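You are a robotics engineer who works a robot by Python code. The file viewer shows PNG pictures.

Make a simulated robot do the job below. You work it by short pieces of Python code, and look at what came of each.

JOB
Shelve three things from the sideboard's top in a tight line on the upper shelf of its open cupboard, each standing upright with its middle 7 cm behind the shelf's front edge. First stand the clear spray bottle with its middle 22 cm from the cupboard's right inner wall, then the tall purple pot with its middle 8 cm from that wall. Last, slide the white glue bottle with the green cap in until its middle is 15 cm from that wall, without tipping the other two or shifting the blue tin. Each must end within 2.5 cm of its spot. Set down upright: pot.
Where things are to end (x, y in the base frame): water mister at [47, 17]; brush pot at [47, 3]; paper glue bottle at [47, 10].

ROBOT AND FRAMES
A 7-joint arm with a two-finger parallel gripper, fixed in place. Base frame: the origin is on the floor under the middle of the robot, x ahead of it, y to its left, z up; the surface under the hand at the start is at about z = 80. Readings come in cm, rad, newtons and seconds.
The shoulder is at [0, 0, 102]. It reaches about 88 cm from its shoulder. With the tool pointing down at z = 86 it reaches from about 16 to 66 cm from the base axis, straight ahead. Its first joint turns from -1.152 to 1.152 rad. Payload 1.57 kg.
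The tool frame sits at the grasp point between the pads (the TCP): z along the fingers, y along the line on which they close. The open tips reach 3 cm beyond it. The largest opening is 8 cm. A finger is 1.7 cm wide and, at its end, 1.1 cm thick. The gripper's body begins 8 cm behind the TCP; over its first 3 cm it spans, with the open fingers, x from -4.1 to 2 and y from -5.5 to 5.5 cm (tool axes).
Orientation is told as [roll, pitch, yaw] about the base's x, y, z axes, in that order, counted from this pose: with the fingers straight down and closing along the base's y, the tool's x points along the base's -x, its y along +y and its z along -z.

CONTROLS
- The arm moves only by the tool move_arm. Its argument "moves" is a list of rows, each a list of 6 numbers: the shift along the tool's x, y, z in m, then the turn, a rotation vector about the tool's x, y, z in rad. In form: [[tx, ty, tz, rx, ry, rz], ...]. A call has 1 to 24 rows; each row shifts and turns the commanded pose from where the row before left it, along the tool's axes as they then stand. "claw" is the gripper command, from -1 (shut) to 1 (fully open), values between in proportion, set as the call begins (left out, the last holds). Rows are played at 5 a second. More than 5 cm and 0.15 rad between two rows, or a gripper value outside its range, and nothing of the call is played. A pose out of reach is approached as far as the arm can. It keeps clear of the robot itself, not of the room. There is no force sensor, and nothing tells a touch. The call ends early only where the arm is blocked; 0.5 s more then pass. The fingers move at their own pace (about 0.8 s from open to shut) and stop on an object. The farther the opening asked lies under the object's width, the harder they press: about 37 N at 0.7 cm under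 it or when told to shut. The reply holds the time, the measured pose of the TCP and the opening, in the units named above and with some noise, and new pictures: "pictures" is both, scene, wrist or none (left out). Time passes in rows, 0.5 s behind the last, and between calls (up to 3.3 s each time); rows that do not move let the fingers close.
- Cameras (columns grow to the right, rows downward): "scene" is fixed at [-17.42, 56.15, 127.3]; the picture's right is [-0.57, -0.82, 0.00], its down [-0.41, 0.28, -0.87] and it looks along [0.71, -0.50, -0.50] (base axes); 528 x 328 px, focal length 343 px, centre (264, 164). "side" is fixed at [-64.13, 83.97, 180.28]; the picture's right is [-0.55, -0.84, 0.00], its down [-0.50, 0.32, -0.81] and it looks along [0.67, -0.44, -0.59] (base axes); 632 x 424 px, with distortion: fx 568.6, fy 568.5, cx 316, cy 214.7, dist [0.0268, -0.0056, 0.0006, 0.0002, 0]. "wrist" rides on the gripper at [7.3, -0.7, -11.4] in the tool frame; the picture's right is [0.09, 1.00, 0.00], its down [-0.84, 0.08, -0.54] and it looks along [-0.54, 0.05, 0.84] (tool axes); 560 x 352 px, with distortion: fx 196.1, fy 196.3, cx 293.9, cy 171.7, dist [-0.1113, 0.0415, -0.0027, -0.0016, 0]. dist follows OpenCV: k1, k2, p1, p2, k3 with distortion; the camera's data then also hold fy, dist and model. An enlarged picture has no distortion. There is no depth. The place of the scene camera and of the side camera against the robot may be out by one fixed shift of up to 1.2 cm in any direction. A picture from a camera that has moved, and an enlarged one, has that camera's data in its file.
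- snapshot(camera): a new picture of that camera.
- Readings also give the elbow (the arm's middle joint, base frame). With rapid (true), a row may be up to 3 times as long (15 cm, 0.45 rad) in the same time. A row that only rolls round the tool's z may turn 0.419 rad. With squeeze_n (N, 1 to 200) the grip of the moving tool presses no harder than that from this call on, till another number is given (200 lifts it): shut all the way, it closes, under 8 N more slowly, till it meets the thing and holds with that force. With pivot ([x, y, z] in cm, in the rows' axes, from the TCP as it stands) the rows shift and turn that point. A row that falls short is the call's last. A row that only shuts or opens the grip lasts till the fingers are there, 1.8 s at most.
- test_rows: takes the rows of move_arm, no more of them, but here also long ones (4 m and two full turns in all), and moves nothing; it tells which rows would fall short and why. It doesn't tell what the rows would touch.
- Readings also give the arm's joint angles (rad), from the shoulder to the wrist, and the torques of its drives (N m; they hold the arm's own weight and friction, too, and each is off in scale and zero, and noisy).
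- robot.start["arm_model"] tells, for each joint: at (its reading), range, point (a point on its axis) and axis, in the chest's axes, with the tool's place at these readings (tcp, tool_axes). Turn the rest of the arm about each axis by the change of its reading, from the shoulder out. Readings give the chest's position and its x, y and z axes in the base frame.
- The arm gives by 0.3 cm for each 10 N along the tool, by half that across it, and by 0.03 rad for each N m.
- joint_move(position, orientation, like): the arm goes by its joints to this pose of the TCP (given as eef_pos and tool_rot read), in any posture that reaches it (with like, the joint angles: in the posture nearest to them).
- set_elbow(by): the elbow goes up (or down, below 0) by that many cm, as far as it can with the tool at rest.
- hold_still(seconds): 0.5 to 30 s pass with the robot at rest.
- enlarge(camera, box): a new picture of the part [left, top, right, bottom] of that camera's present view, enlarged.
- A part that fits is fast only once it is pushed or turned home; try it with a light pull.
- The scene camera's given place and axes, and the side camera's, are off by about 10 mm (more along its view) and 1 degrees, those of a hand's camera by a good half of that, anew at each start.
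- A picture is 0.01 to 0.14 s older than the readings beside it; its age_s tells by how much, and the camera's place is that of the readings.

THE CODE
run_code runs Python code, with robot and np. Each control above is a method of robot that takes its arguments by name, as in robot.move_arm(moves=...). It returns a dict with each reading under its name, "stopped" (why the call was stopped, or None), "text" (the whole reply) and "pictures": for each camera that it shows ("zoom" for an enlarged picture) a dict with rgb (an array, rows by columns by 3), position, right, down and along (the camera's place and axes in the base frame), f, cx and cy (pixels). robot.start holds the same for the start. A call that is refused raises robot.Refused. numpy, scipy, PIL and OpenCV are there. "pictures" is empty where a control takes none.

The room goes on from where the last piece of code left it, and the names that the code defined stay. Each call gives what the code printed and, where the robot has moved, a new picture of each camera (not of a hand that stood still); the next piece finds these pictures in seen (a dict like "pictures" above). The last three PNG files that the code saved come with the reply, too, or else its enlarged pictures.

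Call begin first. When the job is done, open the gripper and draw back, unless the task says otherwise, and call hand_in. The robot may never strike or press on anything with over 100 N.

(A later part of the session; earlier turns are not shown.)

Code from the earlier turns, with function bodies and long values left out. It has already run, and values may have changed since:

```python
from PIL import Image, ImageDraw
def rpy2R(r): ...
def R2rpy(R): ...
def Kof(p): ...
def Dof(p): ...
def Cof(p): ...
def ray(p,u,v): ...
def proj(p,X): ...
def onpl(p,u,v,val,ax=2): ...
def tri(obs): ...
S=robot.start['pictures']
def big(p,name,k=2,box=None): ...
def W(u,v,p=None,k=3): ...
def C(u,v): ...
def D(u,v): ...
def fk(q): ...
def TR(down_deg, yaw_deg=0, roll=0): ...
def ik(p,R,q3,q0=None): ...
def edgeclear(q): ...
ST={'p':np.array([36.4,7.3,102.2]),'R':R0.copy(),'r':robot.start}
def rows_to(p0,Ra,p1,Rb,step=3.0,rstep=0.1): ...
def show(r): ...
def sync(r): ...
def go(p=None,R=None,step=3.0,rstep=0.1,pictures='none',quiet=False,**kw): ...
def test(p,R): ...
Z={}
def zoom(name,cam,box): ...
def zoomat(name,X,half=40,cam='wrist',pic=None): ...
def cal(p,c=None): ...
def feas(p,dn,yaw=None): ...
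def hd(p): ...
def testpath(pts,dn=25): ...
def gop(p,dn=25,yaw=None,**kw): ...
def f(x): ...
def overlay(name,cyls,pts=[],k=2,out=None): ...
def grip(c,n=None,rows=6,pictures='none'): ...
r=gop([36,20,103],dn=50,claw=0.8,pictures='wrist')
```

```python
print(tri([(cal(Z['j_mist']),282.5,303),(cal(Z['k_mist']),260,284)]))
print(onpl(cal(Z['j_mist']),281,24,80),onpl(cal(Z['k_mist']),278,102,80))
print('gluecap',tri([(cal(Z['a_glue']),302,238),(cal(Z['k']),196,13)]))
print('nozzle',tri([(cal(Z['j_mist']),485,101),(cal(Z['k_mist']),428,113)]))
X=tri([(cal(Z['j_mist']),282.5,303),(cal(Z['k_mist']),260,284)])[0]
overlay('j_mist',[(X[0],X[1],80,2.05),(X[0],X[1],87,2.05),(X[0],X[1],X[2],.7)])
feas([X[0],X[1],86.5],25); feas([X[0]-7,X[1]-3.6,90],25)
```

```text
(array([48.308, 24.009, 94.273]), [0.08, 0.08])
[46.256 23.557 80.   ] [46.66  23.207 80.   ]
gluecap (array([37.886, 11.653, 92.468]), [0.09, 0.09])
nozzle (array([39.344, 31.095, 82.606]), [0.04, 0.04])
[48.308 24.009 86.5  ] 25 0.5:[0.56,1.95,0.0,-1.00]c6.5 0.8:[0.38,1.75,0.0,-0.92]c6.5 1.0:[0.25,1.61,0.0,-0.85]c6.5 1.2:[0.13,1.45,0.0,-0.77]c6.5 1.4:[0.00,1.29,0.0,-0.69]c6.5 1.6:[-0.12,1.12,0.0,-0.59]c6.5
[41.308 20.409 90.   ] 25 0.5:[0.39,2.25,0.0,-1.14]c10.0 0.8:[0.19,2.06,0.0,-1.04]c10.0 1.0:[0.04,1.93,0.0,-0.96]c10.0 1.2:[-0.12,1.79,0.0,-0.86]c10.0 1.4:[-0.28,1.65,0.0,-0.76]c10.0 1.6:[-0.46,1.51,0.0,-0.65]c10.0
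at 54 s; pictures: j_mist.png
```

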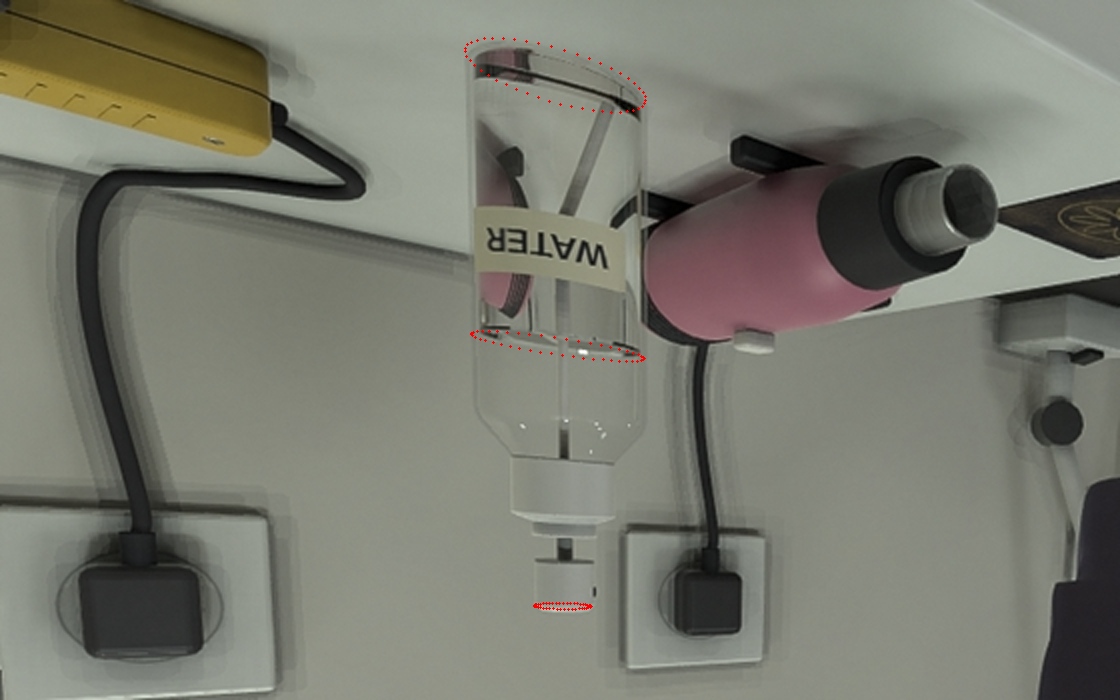

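```python
print('switch',tri([(cal(Z['j_mist']),377,173),(cal(Z['k_mist']),318,235)]))
print('foot',tri([(cal(Z['j_mist']),369,76),(cal(Z['k_mist']),327,152)]))
print('side',[onpl(cal(Z['k_mist']),u,v,83).round(1) for u,v in [(357,144),(330,165),(300,195)]],[onpl(cal(Z['k_mist']),u,v,83).round(1) for u,v in [(387,181),(350,218),(310,245)]])
M=np.array([48.3,24.0,87.2]); Rm=TR(25,8)
go(M-8*Rm[:,2]+[0,0,11],Rm,claw=0.5)
r=go(M-8*Rm[:,2],Rm,step=2,pictures='wrist'); Z['l']=r['pictures']['wrist']
zoomat('l_mist',M,95,pic=Z['l'])
overlay('l_mist',[(48.3,24,80,2.05),(48.3,24,87,2.05),(48.3,24,94.3,.7)])
```

```text
switch (array([52.001, 31.05 , 85.418]), [0.06, 0.06])
foot (array([47.929, 28.717, 80.462]), [0.03, 0.03])
side [array([43.9, 28.6, 83. ]), array([46.7, 28.3, 83. ]), array([51.1, 28.2, 83. ])] [array([45.3, 33.1, 83. ]), array([50.9, 33.8, 83. ]), array([57. , 33.3, 83. ])]
t 55.6 p [41.18, 23.12, 101.46] rpy [-0.005, -1.14, 0.143] w 5.98 q [-0.764, -0.759, 1.679, 1.234, -1.674, 0.565, 1.984] tq [0.39, -4.87, -8.84, -3.72, -0.48, 0.29, 0.02] edge 21.5 
t 57.1 p [41.22, 23.15, 90.5] rpy [-0.006, -1.14, 0.144] w 5.98 q [-0.761, -0.438, 1.681, 1.293, -2.178, 0.702, 2.597] tq [-0.17, -6.04, -8.78, -2.88, -0.42, 0.78, 0.05] edge 10.5
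at 57 s; pictures: scene, wrist, side, l_mist.png
```

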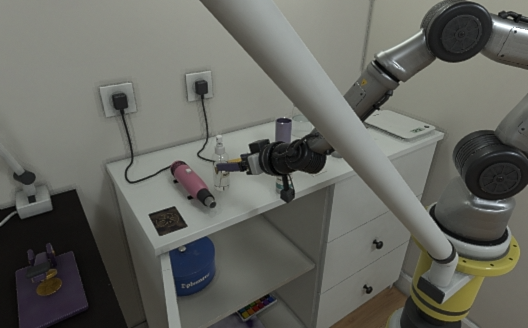

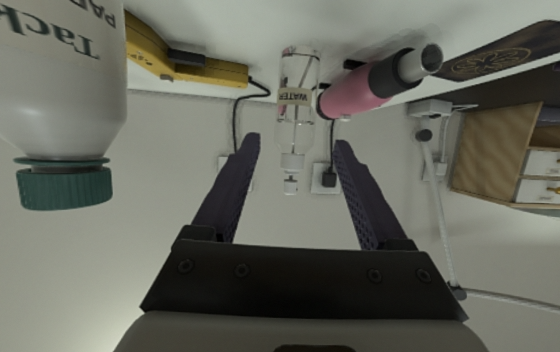

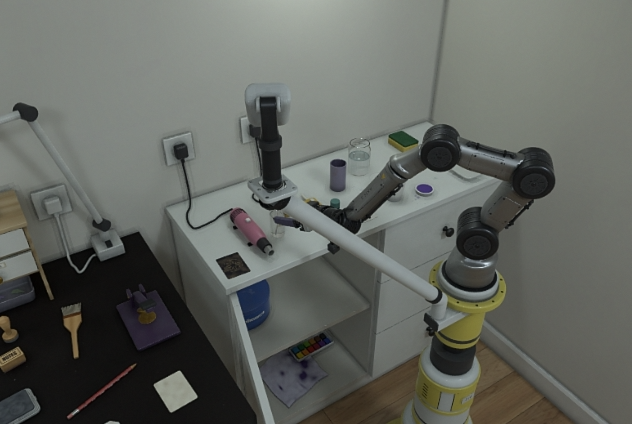

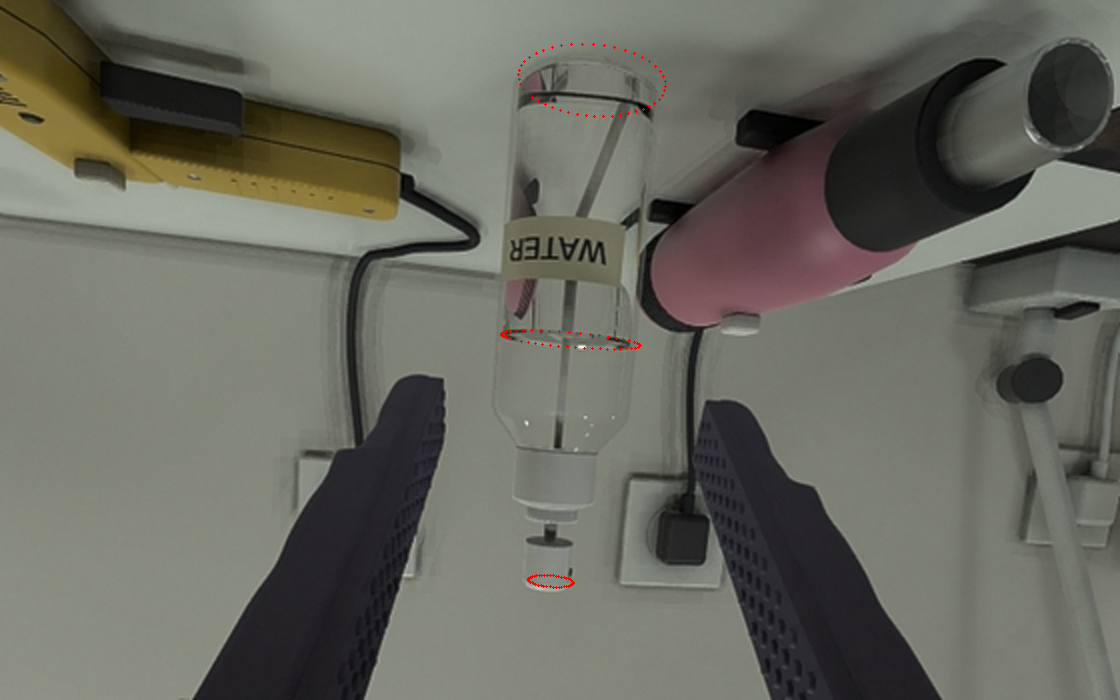

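```python
r=go([42,23,110],Rm)
q,e=ik(ST['p'],ST['R'],0.6,[-0.7,0,0.6,2,0.8,-0.8,-0.6]); print(q,e)
r=robot.joint_move(position=[float(x) for x in ST['p']],orientation=[float(x) for x in R2rpy(ST['R'])],like=[float(x) for x in q]); show(r); print(r['text'])
```

```text
t 59.0 p [41.98, 22.92, 109.9] rpy [-0.007, -1.135, 0.145] w 5.98 q [-0.738, -0.433, 0.979, 1.618, -1.707, 0.545, 2.007] tq [0.21, -5.39, -8.4, -3.63, -0.35, 0.47, -0.05] edge 30.0 
[-0.739 -0.203  0.6    1.881  1.259 -0.567 -0.924] 5.2736012642203783e-14
t 63.7 p [41.97, 23.01, 109.95] rpy [-0.002, -1.133, 0.143] w 5.98 q [-0.74, -0.161, 0.531, 1.927, 1.239, -0.574, -0.899] tq [0.31, -6.31, -6.88, -3.56, -0.46, -0.51, 0.01] edge 29.9 
time_s: 63.7
eef_pos: [41.97, 23.01, 109.95]
tool_rot: [-0.002, -1.133, 0.143]
gripper_width: 5.98
joint angles: [-0.74, -0.161, 0.531, 1.927, 1.239, -0.574, -0.899]
joint torques: [0.31, -6.31, -6.88, -3.56, -0.46, -0.51, 0.01]
elbow: [4.79, 4.53, 136.45]
chest position: [0.05, 0.02, 101.99]
chest axes: [[1.0, 0.0, 0.0], [0.0, 1.0, 0.0], [0.0, 0.0, 1.0]]
at 64 s; pictures: scene, wrist, side
```

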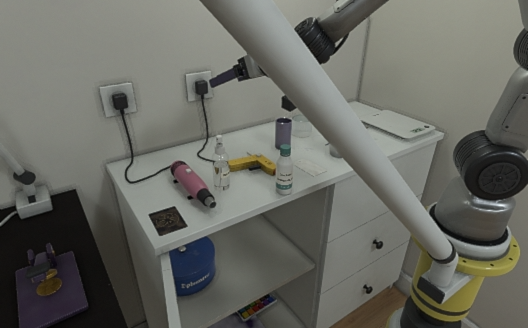

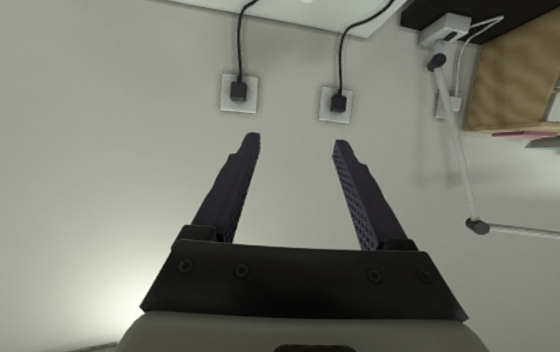

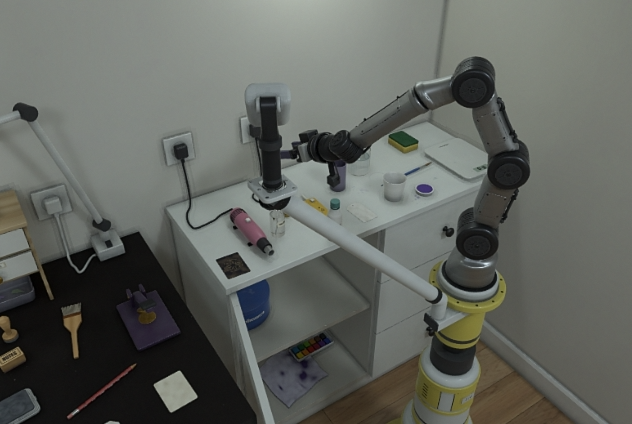

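```python
M=np.array([48.4,24.0,87.0])
go(M-8*Rm[:,2],Rm,step=2.5)
r=go(M,Rm,step=1.2,pictures='wrist'); Z['o']=r['pictures']['wrist']
zoom('o_mist','wrist',[140,30,470,237])
overlay('o_mist',[(48.3,24,80,2.05),(48.3,24,87,2.05)],[M])
zoomat('o_side',[46,24,86],40,cam='scene'); Image.fromarray(Z['o_side']['rgb']).save('is.png')
```

```text
t 65.8 p [41.18, 23.04, 90.37] rpy [0.0, -1.135, 0.143] w 5.98 q [-0.759, -0.005, 1.105, 1.724, 0.749, -0.887, -0.239] tq [0.69, -7.33, -7.08, -2.05, -0.26, -0.67, 0.06] edge 10.3 
t 67.6 p [48.43, 23.95, 86.95] rpy [-0.002, -1.135, 0.143] w 5.98 q [-0.639, 0.216, 1.072, 1.485, 0.635, -0.824, -0.239] tq [0.55, -9.35, -7.45, -2.32, -0.3, -0.75, 0.09] edge 7.1
at 68 s; pictures: scene, wrist, side, o_mist.png, is.png
```

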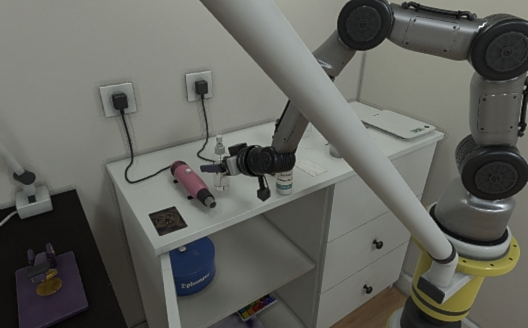

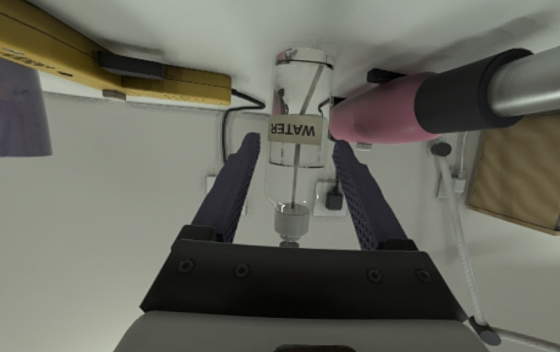

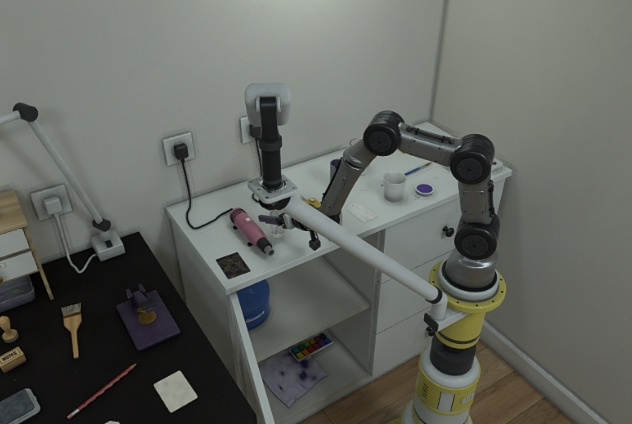

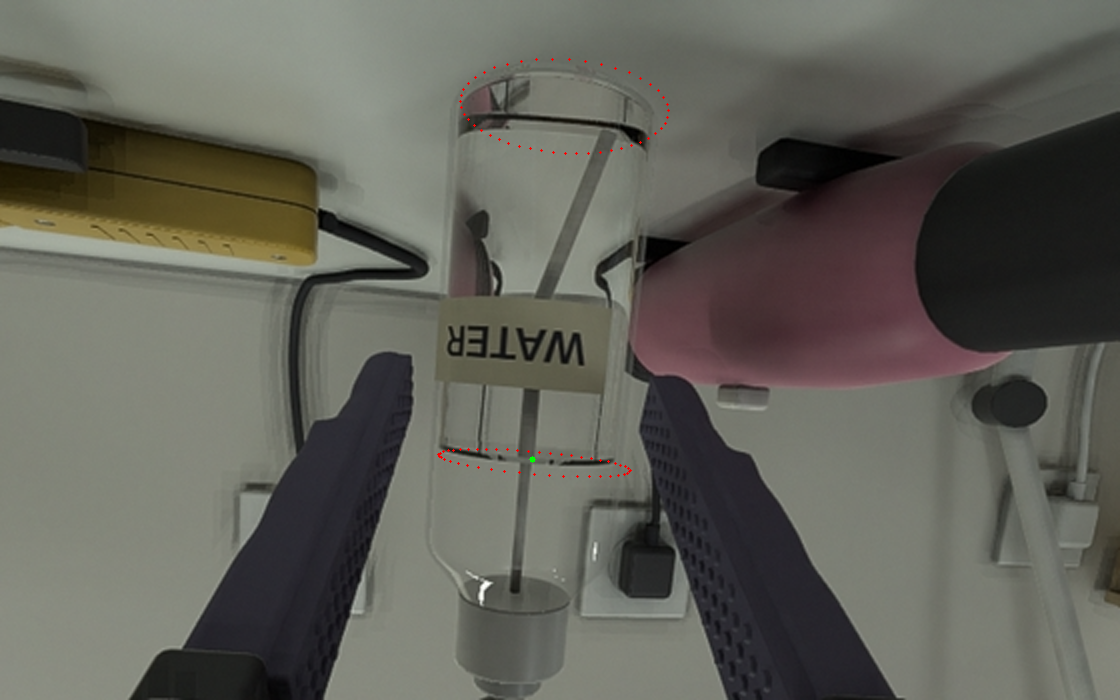

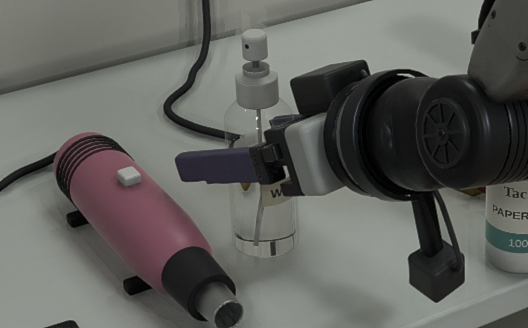

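```python
go(M-0.1*Rm[:,1],Rm,quiet=True)
r=grip(-1,20,rows=6)
r=grip(-1,200,rows=4,pictures='wrist'); Z['m0']=r['pictures']['wrist']; W0=r['gripper_width']
zoom('m0z','wrist',[200,30,400,156])
Pg=ST['p'].copy()
go(Pg+[0,0,1.5],step=0.5)
for i in range(3):
    r=robot.hold_still(seconds=1.5); print(r['gripper_width'])
go(Pg+[-2,0,1.5],step=2);go(Pg+[0,0,1.5],step=2)
zoom('m1z','wrist',[200,30,400,156])
```

```text
t 70.2 p [48.42, 23.92, 86.95] rpy [0.0, -1.135, 0.141] w 4.17 q [-0.639, 0.216, 1.073, 1.487, 0.635, -0.824, -0.237] tq [0.16, -9.43, -7.78, -2.16, -0.21, -0.79, 0.03] edge 7.0 
t 71.1 p [48.42, 23.92, 86.95] rpy [0.0, -1.135, 0.141] w 4.09 q [-0.639, 0.216, 1.073, 1.487, 0.635, -0.824, -0.237] tq [0.04, -9.64, -7.91, -2.35, -0.21, -0.73, 0.0] edge 7.0 
t 72.1 p [48.43, 23.88, 88.54] rpy [0.0, -1.135, 0.141] w 4.09 q [-0.634, 0.182, 1.052, 1.511, 0.646, -0.798, -0.26] tq [-0.47, -9.86, -8.46, -2.5, -0.18, -0.95, -0.01] edge 8.6 
4.09
4.09
4.09
t 77.3 p [46.61, 23.7, 88.57] rpy [0.001, -1.135, 0.141] w 4.09 q [-0.668, 0.145, 1.075, 1.559, 0.667, -0.831, -0.246] tq [0.5, -9.09, -8.27, -2.83, -0.2, -0.91, -0.02] edge 8.4 
t 77.9 p [48.56, 23.92, 88.45] rpy [-0.001, -1.133, 0.142] w 4.09 q [-0.635, 0.187, 1.052, 1.508, 0.646, -0.799, -0.258] tq [0.07, -10.48, -8.08, -2.23, -0.3, -1.07, 0.07] edge 8.4
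at 78 s; pictures: scene, wrist, side, 103_zoom.png, 110_zoom.png
```

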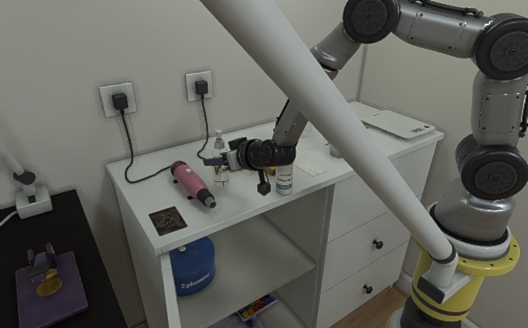

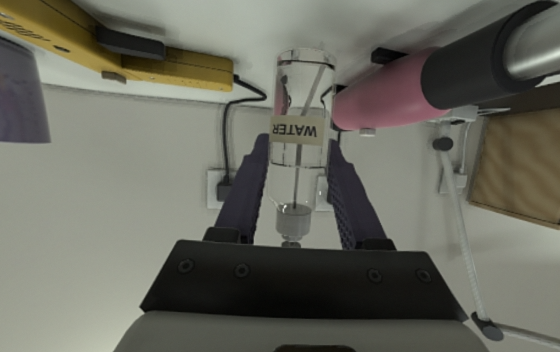

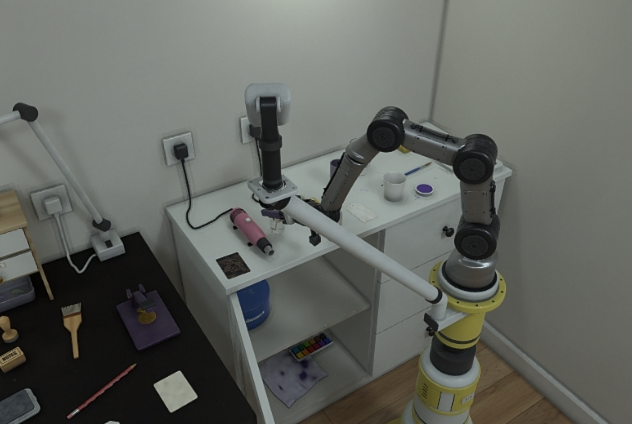

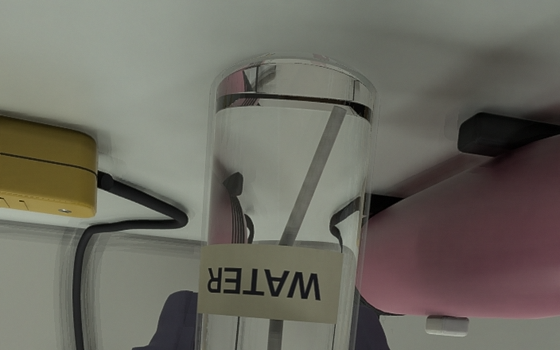

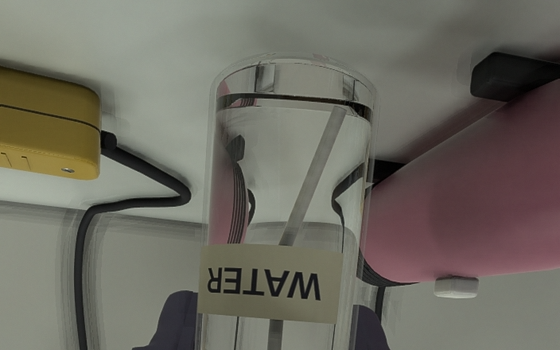

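```python
def carry(p,yaw=None,dn=25,step=1.8,rstep=0.06,**kw):
    r=gop(p,dn=dn,yaw=yaw,step=step,rstep=rstep,**kw)
    if abs(r['gripper_width']-W0)>0.12: raise RuntimeError('grip changed')
    return r
carry([39,24,89],yaw=14)
carry([27.5,25.5,89])
zoom('m2z','wrist',[200,30,400,156])
carry([27.5,25.5,78]);carry([28,25,68]);r=carry([32,19,57])
zoom('m3z','wrist',[200,30,400,156])
feas([47.2,17.3,50.4],25)
```

```text
t 79.6 p [38.89, 24.03, 89.02] rpy [0.001, -1.137, 0.243] w 4.09 q [-0.777, -0.033, 1.162, 1.759, 0.618, -0.923, -0.161] tq [0.24, -7.41, -7.69, -2.1, -0.21, -0.96, 0.04] edge 9.1 
t 81.9 p [27.41, 25.36, 88.95] rpy [0.007, -1.135, 0.741] w 4.09 q [-0.75, -0.305, 1.319, 2.028, 0.002, -1.037, 0.003] tq [-0.14, -4.35, -7.29, -1.79, 0.02, -0.9, -0.03] edge 11.8 
t 83.6 p [27.51, 25.39, 78.06] rpy [0.004, -1.135, 0.741] w 4.09 q [-0.745, 0.133, 1.501, 1.721, -0.002, -1.349, 0.002] tq [0.33, -7.46, -6.02, 0.06, -0.13, -0.94, -0.02] edge 7.5 
t 85.3 p [27.76, 25.0, 68.13] rpy [0.002, -1.133, 0.727] w 4.09 q [-0.738, 0.613, 1.471, 1.429, 0.009, -1.506, 0.003] tq [0.76, -8.14, -4.04, 0.52, -0.13, -0.88, 0.02] edge 11.8 
t 87.2 p [31.9, 18.79, 57.13] rpy [-0.009, -1.133, 0.548] w 4.09 q [-0.525, 1.068, 1.422, 1.026, -0.012, -1.51, -0.009] tq [-0.14, -9.28, -2.38, 0.82, 0.02, -0.88, 0.02] edge 14.7 
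[47.2 17.3 50.4] 25 0.5:[1.63,1.20,0.0,-1.32]c3.3 0.8:[1.50,0.95,0.0,-1.24]c4.7 1.0:[1.43,0.75,0.0,-1.17]c6.0 1.2:[1.37,0.51,0.0,-1.08]c7.6 1.4:[1.35,0.22,0.0,-0.96]c9.4 1.6:no
at 87 s; pictures: scene, wrist, side, 114_zoom.png, 118_zoom.png
```

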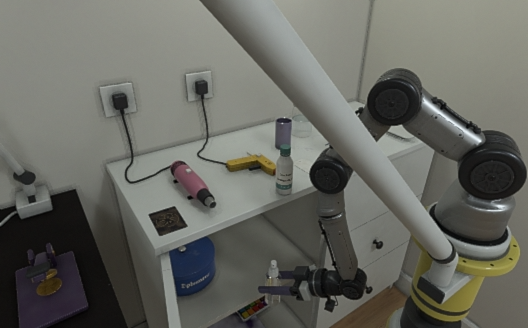

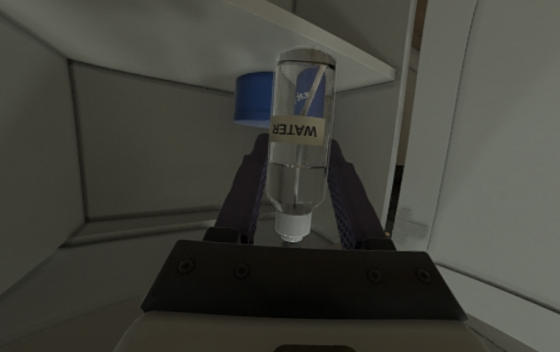

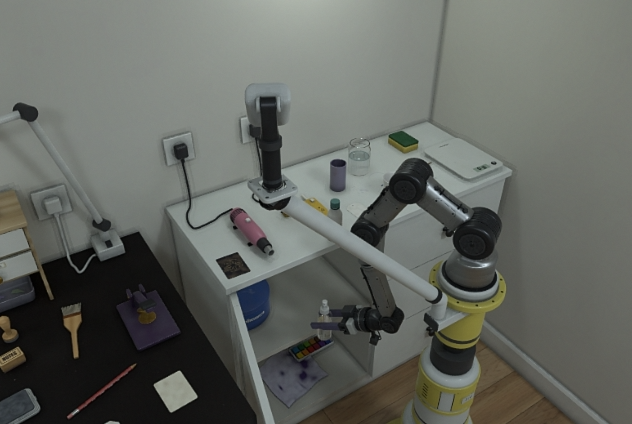

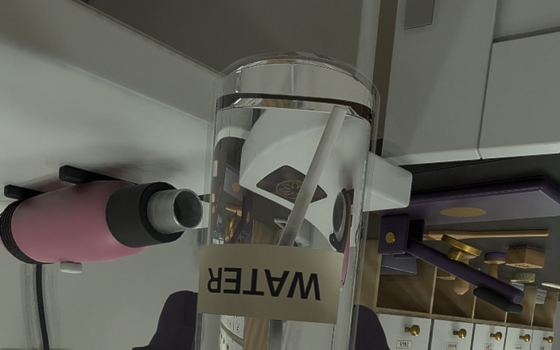

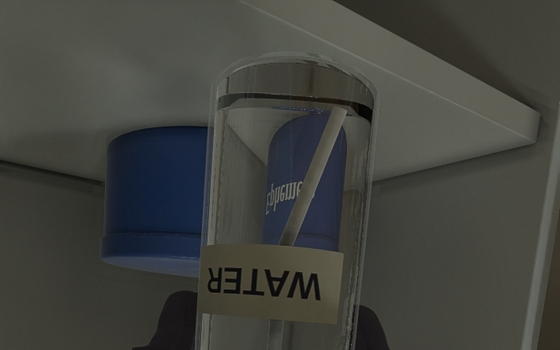

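```python
print('tin knob',tri([(cal(Z['e']),267,124.5),(cal(Z['f']),362,169),(cal(Z['d']),209,11)]))
carry([40,17.5,54])
r=carry([44,17.3,53],step=1.0)
if edgeclear(np.array(r['joint angles']))>8.5: r=carry([47.1,17.2,52.4],step=1.0,pictures='wrist')
zoom('m4z','wrist',[200,30,400,156])
zoomat('p_side',[38,14,62],70,cam='scene')
```

```text
tin knob (array([61.004, 32.537, 53.318]), [0.18, 0.33, 0.17])
t 88.6 p [39.93, 17.27, 54.05] rpy [0.007, -1.136, 0.408] w 4.09 q [-0.407, 1.206, 1.262, 0.876, -0.009, -1.339, 0.002] tq [-0.27, -10.37, -2.91, -0.06, 0.04, -0.94, 0.02] edge 10.1 
t 90.1 p [44.03, 17.23, 53.1] rpy [-0.005, -1.131, 0.38] w 4.09 q [-0.374, 1.264, 1.171, 0.812, 0.0, -1.236, -0.002] tq [-0.15, -11.06, -3.88, -0.75, 0.05, -0.9, 0.04] edge 7.9
at 90 s; pictures: scene, wrist, side, 122_zoom.png, 124_zoom.png
```

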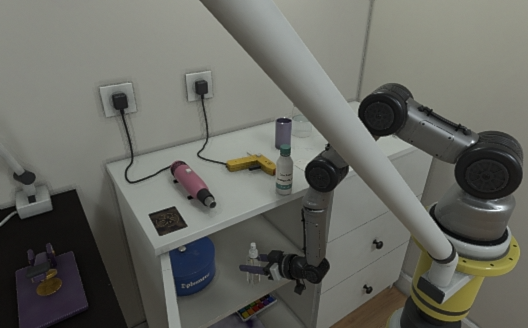

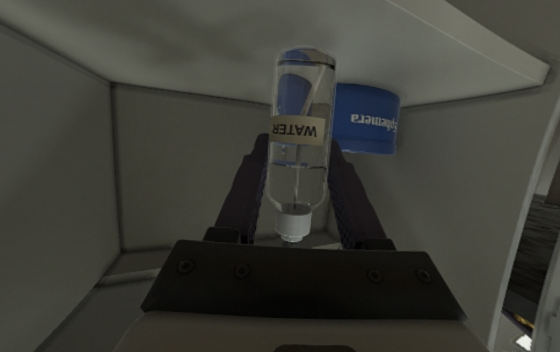

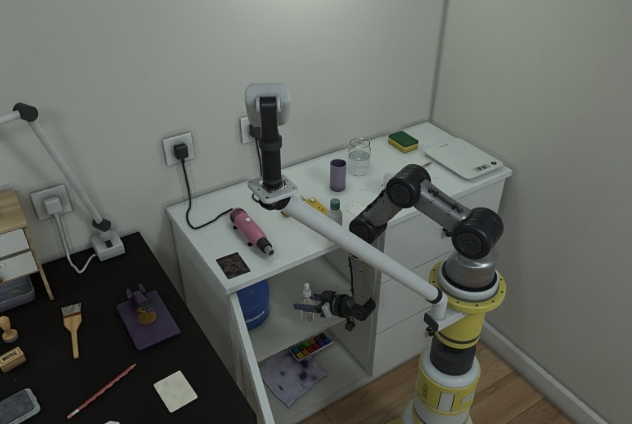

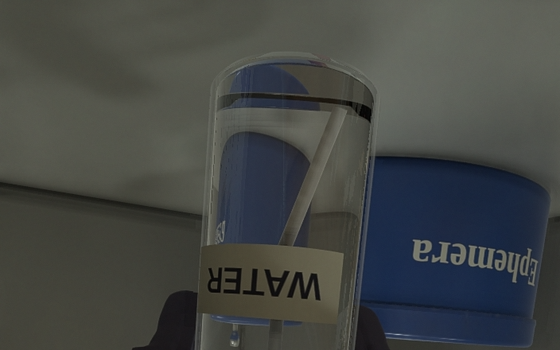

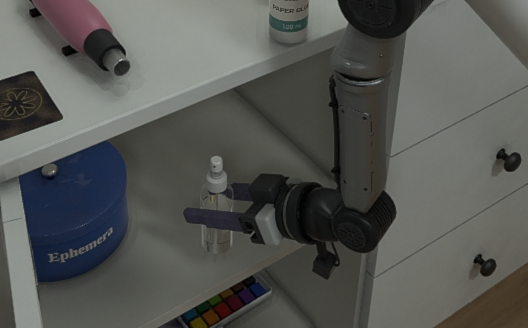

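```python
r=ST['r'];print(r['elbow'])
for P in (ST['p'],np.array([47.1,17.2,50.4]),np.array([36,17.5,57])):
  for q3 in (1.0,1.17,1.3,1.4,1.5,1.6):
    q,e=ik(P,TR(25,hd(P)),q3,r['joint angles']); print(P,q3,round(e,2),fk(q)[2][3],q[3].round(2),edgeclear(q).round(1))
```

```text
[25.24, 10.16, 91.91]
[44.  17.3 53. ] 1.0 0.0 [27.294 10.734 91.451] 0.98 6.7
[44.  17.3 53. ] 1.17 0.0 [25.499 10.028 91.525] 0.81 7.9
[44.  17.3 53. ] 1.3 0.0 [23.938  9.414 91.485] 0.66 8.9
[44.  17.3 53. ] 1.4 0.0 [22.612  8.893 91.375] 0.54 9.7
[44.  17.3 53. ] 1.5 0.0 [21.161  8.322 91.174] 0.4 10.4
[44.  17.3 53. ] 1.6 0.0 [19.552  7.69  90.85 ] 0.25 11.2
[47.1 17.2 50.4] 1.0 0.0 [26.55   9.698 88.867] 0.75 6.1
[47.1 17.2 50.4] 1.17 0.0 [24.536  8.962 88.651] 0.56 7.4
[47.1 17.2 50.4] 1.3 0.0 [22.718  8.299 88.317] 0.38 8.4
[47.1 17.2 50.4] 1.4 0.0 [21.1    7.707 87.904] 0.23 9.4
[47.1 17.2 50.4] 1.5 0.0 [19.187  7.009 87.27 ] 0.04 10.5
[47.1 17.2 50.4] 1.6 1.49 [18.707  6.834 88.996] 0.03 10.6
[36.  17.5 57. ] 1.0 0.0 [27.028 13.142 93.739] 1.33 10.2
[36.  17.5 57. ] 1.17 0.0 [25.461 12.38  94.317] 1.19 11.3
[36.  17.5 57. ] 1.3 0.0 [24.118 11.727 94.718] 1.07 12.2
[36.  17.5 57. ] 1.4 0.0 [23.001 11.184 94.988] 0.98 12.9
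[36.  17.5 57. ] 1.5 0.0 [21.811 10.605 95.214] 0.88 13.6
[36.  17.5 57. ] 1.6 0.0 [20.547  9.991 95.386] 0.77 14.3
at 90 s; pictures: none, as the robot has not moved
```

```python
r=carry([47.1,17.2,51.6],step=0.8,pictures='wrist')
zoom('m4z','wrist',[200,30,400,156])
zoomat('p_side',[35,14,66],75,cam='scene')
zoomat('p_side2',[47,17,45],22,cam='scene')
```

```text
t 91.5 p [47.0, 17.1, 51.55] rpy [-0.004, -1.134, 0.352] w 4.09 q [-0.351, 1.354, 1.08, 0.73, 0.002, -1.155, -0.002] tq [-0.11, -12.03, -3.85, -0.5, 0.01, -0.94, -0.01] edge 6.3
at 92 s; pictures: scene, wrist, side, 127_zoom.png, 129_zoom.png, 131_zoom.png
```

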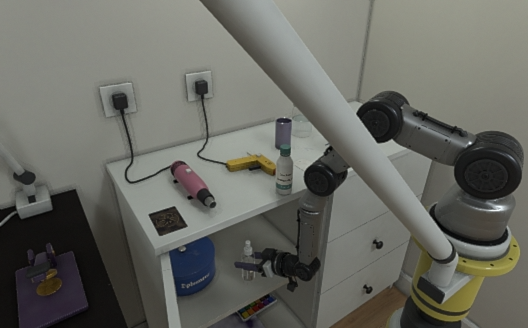

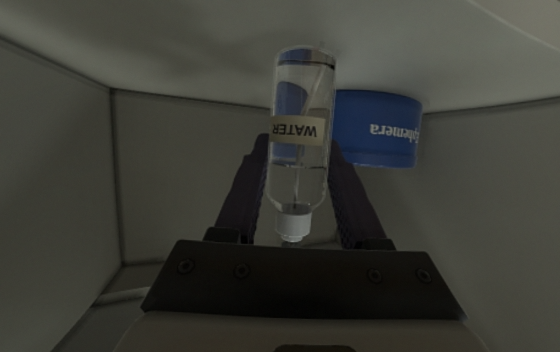

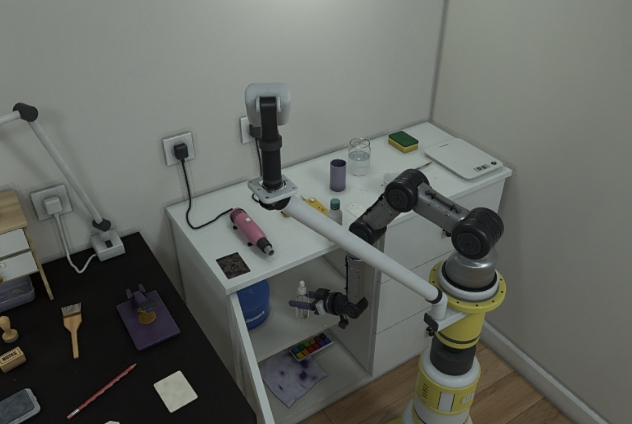

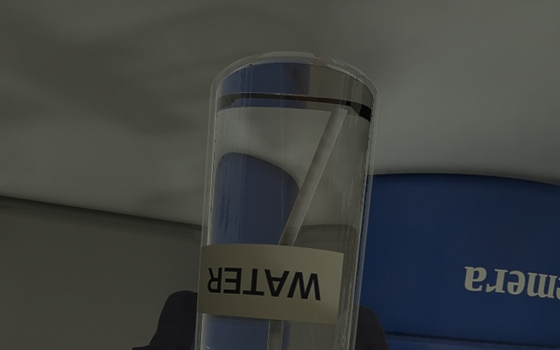

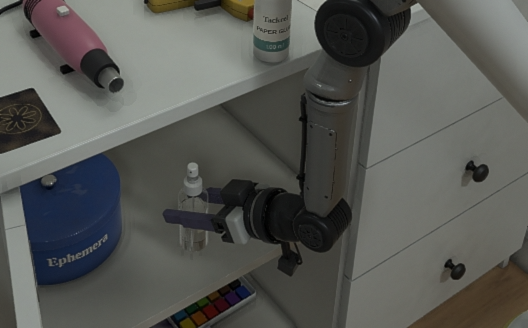

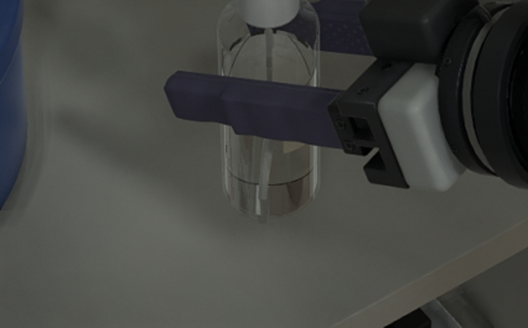

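```python
def lower(zmin,thr=0.35,dz=0.1):
    base=None;hist=[]
    while ST['p'][2]>zmin:
        r=go(ST['p']-[0,0,dz],quiet=True); t=r['joint torques']; hist.append(t[5])
        print('%.2f'%ST['p'][2],r['eef_pos'],r['tool_rot'][1],r['gripper_width'],t[1],t[2],t[3],t[5])
        if base is None: base=t[5]
        if t[5]-base>thr: print('contact');return True
        base=np.median(hist[:3])
    return False
go([47.1,17.2,51.1],step=0.3)
lower(49.9)
zoom('m4z','wrist',[200,30,400,156])
zoomat('p_side2',[47,17,45],22,cam='scene')
```

```text
t 92.3 p [46.99, 17.14, 51.17] rpy [-0.004, -1.133, 0.352] w 4.09 q [-0.351, 1.377, 1.07, 0.716, 0.003, -1.152, -0.002] tq [0.27, -11.24, -4.33, -1.1, -0.03, -1.06, 0.03] edge 6.4 
51.00 [47.01, 17.14, 51.18] -1.133 4.09 -12.0 -4.35 -0.94 -0.98
50.90 [47.06, 17.13, 51.06] -1.133 4.09 -11.34 -4.5 -1.2 -1.06
50.80 [47.14, 17.09, 50.89] -1.133 4.09 -12.02 -3.91 -0.61 -1.05
50.70 [47.14, 17.03, 50.64] -1.134 4.09 -11.25 -4.52 -1.16 -1.01
50.60 [47.11, 17.23, 50.64] -1.133 4.09 -11.01 -4.17 -0.99 -1.0
50.50 [46.98, 17.23, 50.68] -1.133 4.09 -11.36 -4.37 -1.12 -0.98
50.40 [47.15, 17.26, 50.46] -1.133 4.09 -11.31 -4.32 -1.33 -1.05
50.30 [47.19, 17.31, 50.4] -1.134 4.09 -10.77 -3.35 -0.56 -0.57
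contact
at 96 s; pictures: scene, wrist, side, 142_zoom.png, 144_zoom.png
```

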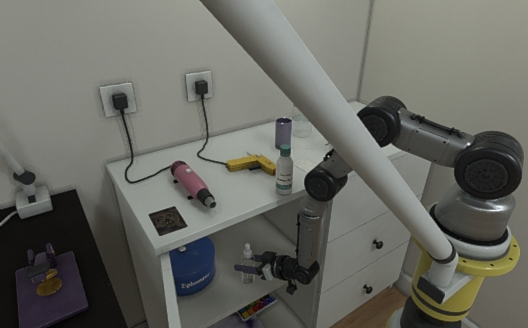

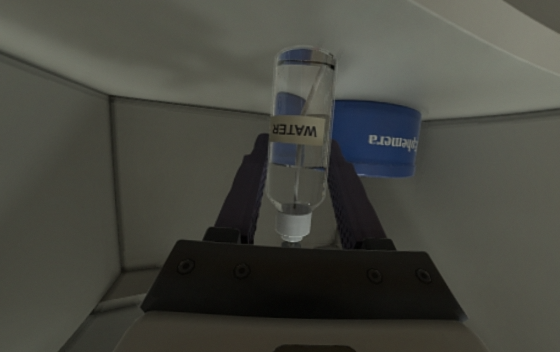

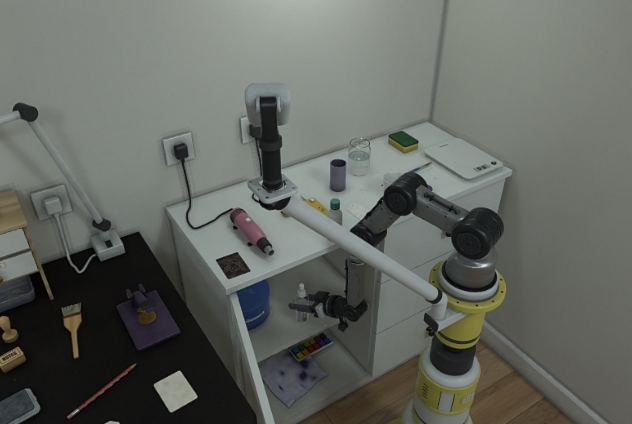

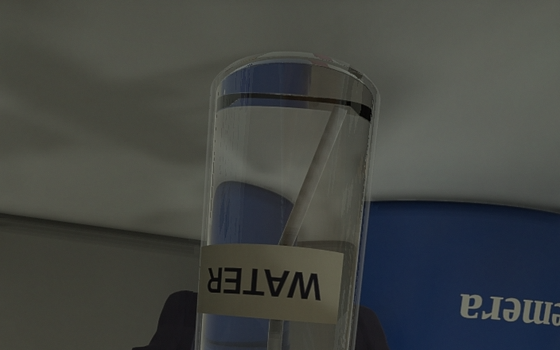

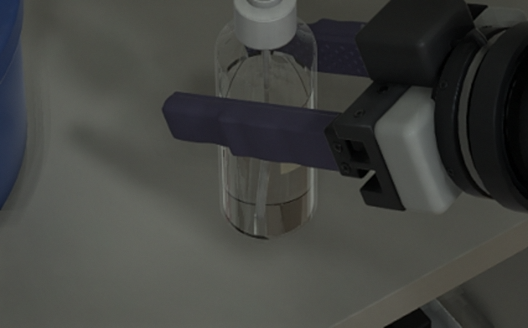

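```python
grip(0.25,rows=3); grip(0.65,rows=3)
Rc=ST['R']
go(ST['p']-9*Rc[:,2],step=1.2)
r=gop([32,16,56],pictures='wrist'); Z['q']=r['pictures']['wrist']
zoomat('q_mist',[47.1,17.2,50],65,pic=Z['q'])
overlay('q_mist',[(47.1,17.2,43.4,2.1),(47.1,17.2,50.4,2.1),(47.1,17.2,57.7,.7)])
```

```text
t 97.1 p [46.97, 17.18, 50.37] rpy [-0.002, -1.134, 0.35] w 4.98 q [-0.353, 1.412, 1.052, 0.691, 0.003, -1.148, 0.0] tq [0.22, -11.08, -3.69, -0.96, -0.08, -0.77, 0.06] edge 6.5 
t 98.1 p [46.97, 17.18, 50.37] rpy [-0.002, -1.134, 0.35] w 6.6 q [-0.353, 1.412, 1.052, 0.691, 0.003, -1.148, 0.0] tq [0.2, -11.02, -3.49, -0.83, -0.06, -0.74, 0.03] edge 6.5 
t 100.1 p [39.27, 14.39, 54.27] rpy [-0.002, -1.134, 0.35] w 6.6 q [-0.351, 1.194, 1.295, 0.901, 0.002, -1.382, 0.0] tq [0.48, -8.75, -2.64, -0.1, -0.09, -0.77, 0.05] edge 10.3 
t 101.2 p [31.78, 15.96, 56.04] rpy [0.006, -1.136, 0.457] w 6.6 q [-0.466, 1.119, 1.433, 1.0, 0.002, -1.545, 0.003] tq [0.36, -8.06, -1.88, 0.4, -0.11, -0.91, 0.01] edge 14.5
at 101 s; pictures: scene, wrist, side, q_mist.png
```

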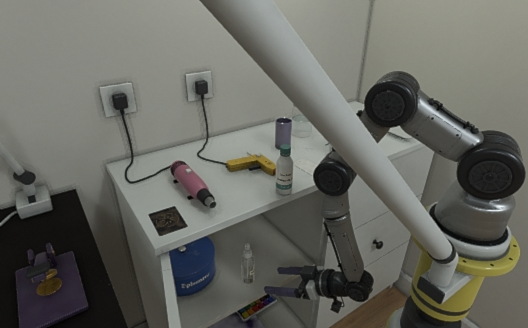

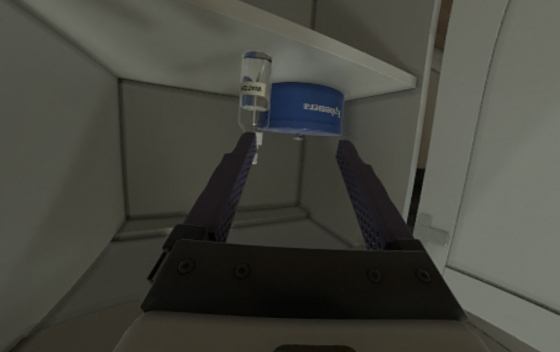

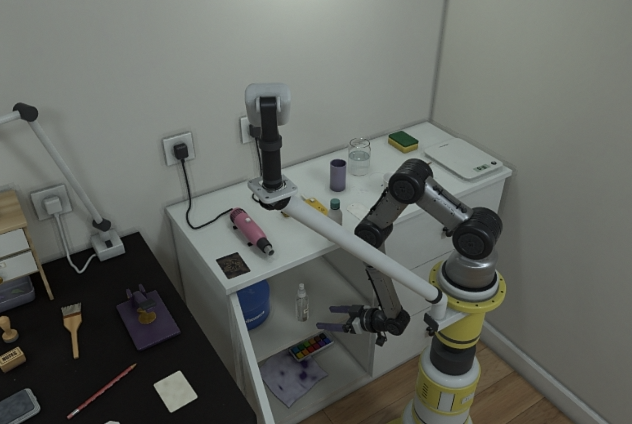

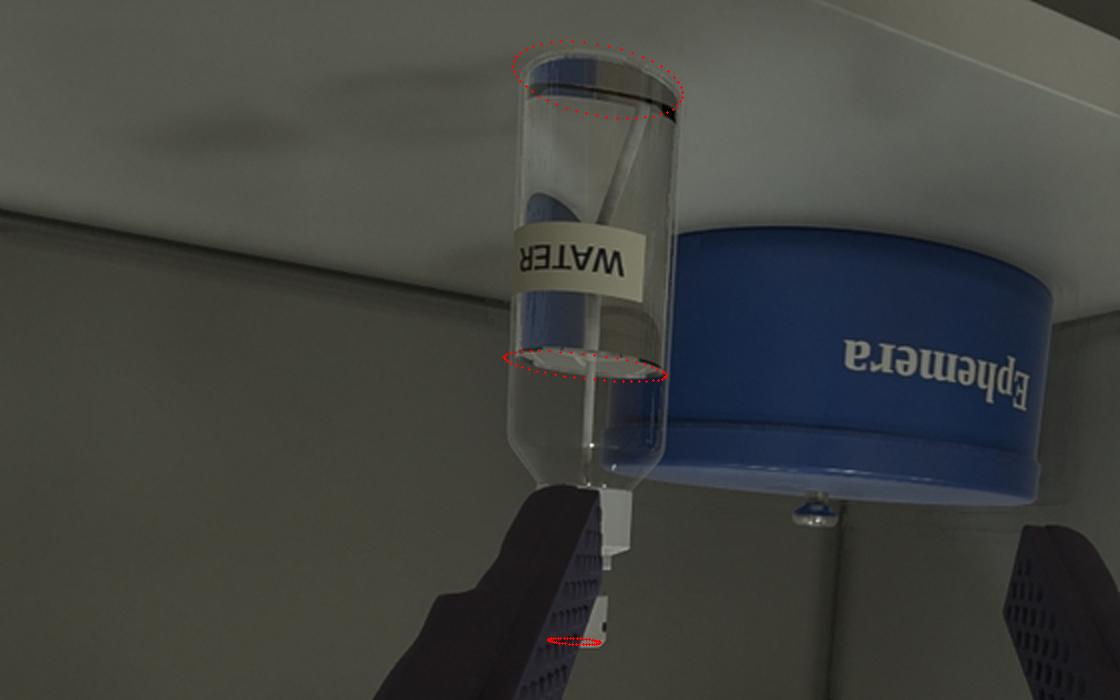

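```python
gop([28,25,68],claw=0.0);gop([27,26,80]);gop([27,26,101])
gop([42,16,102]); gop([47,-2.6,100],claw=0.9)
P=np.array([57.6,-3.2,86.6]); Rp=TR(25,hd(P))
r=go(P-9*Rp[:,2]+[0,0,1],Rp,step=2,pictures='wrist'); Z['r']=r['pictures']['wrist']
zoomat('r_pot',P-[0,0,1],95,pic=Z['r'])
overlay('r_pot',[(57.6,-3.2,80,2.5),(57.6,-3.2,89.3,2.5)])
```

```text
t 102.8 p [27.8, 25.04, 68.16] rpy [0.011, -1.134, 0.719] w 3.99 q [-0.738, 0.606, 1.48, 1.422, 0.009, -1.503, 0.007] tq [0.47, -7.38, -3.29, 0.42, -0.11, -0.84, -0.04] edge 11.7 
t 104.2 p [27.03, 25.93, 80.19] rpy [0.011, -1.128, 0.759] w 3.99 q [-0.757, 0.157, 1.351, 1.871, -0.01, -1.368, 0.002] tq [0.73, -6.69, -4.83, 0.22, -0.09, -0.86, 0.02] edge 7.9 
t 105.9 p [26.85, 26.16, 101.17] rpy [0.011, -1.128, 0.759] w 3.99 q [-0.773, -0.375, 0.73, 2.339, 0.003, -0.682, 0.003] tq [-0.04, -2.85, -5.4, -2.92, 0.0, -0.87, -0.01] edge 22.7 
t 107.8 p [42.16, 16.03, 101.91] rpy [0.001, -1.131, 0.368] w 3.99 q [-0.356, -0.199, 0.7, 2.107, -0.021, -0.6, 0.012] tq [-0.38, -5.87, -6.34, -2.66, 0.0, -0.87, -0.01] edge 22.0 
t 109.7 p [46.97, -2.75, 100.13] rpy [-0.005, -1.133, -0.051] w 7.57 q [0.063, -0.096, 0.703, 2.053, -0.009, -0.653, 0.002] tq [0.07, -6.91, -7.01, -2.68, 0.01, -0.69, 0.0] edge 20.2 
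t 111.1 p [49.46, -2.87, 91.48] rpy [-0.009, -1.134, -0.049] w 7.57 q [0.059, 0.133, 0.85, 1.901, -0.003, -0.878, -0.003] tq [-0.43, -8.4, -7.19, -1.82, 0.06, -0.69, -0.01] edge 11.5
at 111 s; pictures: scene, wrist, side, r_pot.png
```

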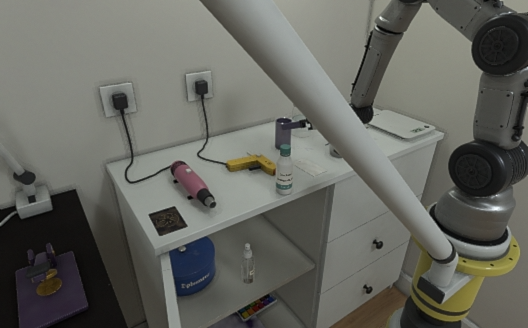

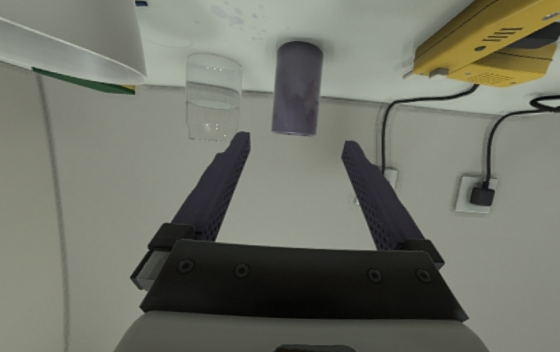

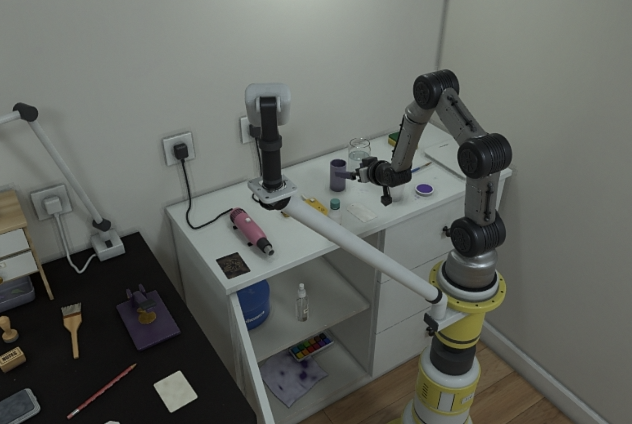

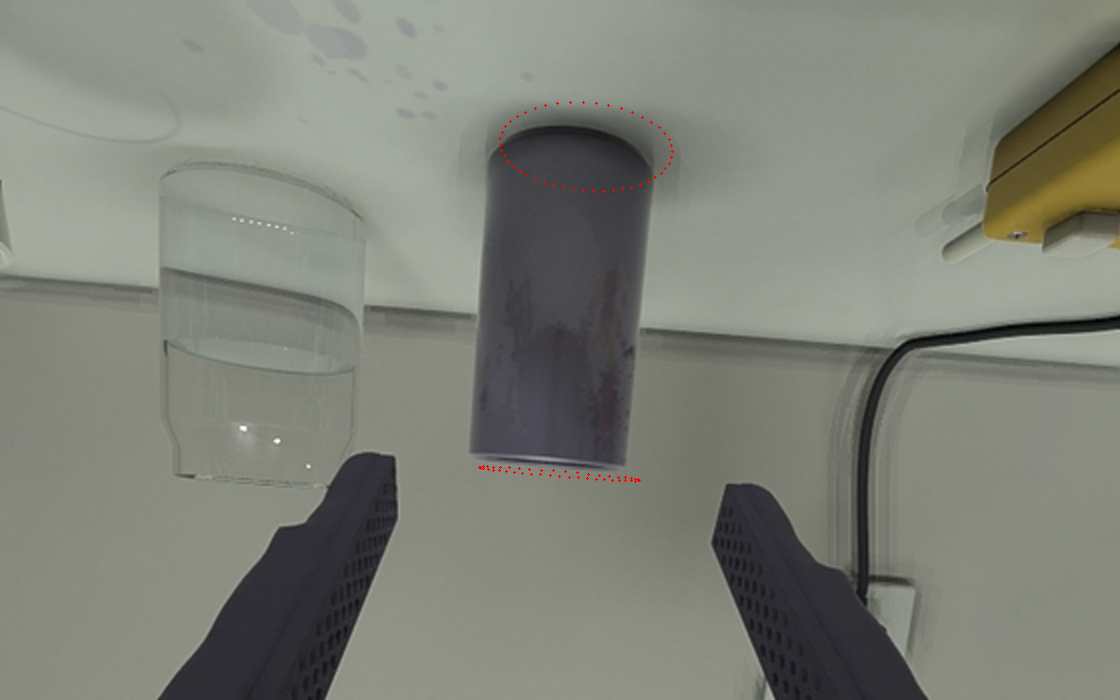

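```python
X,e=tri([(cal(Z['a_pot']),239,247),(cal(Z['c_pot']),270,136),(cal(Z['r_pot']),274,230.5)]);print(X,e)
print(onpl(cal(Z['r_pot']),283,63,80))
X=np.array([X[0],X[1],X[2]])
overlay('r_pot',[(X[0],X[1],80,2.5),(X[0],X[1],X[2],2.5)])
overlay('c_pot',[(X[0],X[1],80,2.5),(X[0],X[1],X[2],2.5)])
print('jar',onpl(cal(Z['r_pot']),125,81,80),'mug rim',onpl(cal(S['wrist']),153,147,88.5))
```

```text
[58.116 -3.443 88.89 ] [0.24, 0.12, 0.13]
[56.302 -3.768 80.   ]
jar [ 59.98  -14.149  80.   ] mug rim [ 43.296 -13.241  88.5  ]
at 111 s; pictures: r_pot.png, c_pot.png
```

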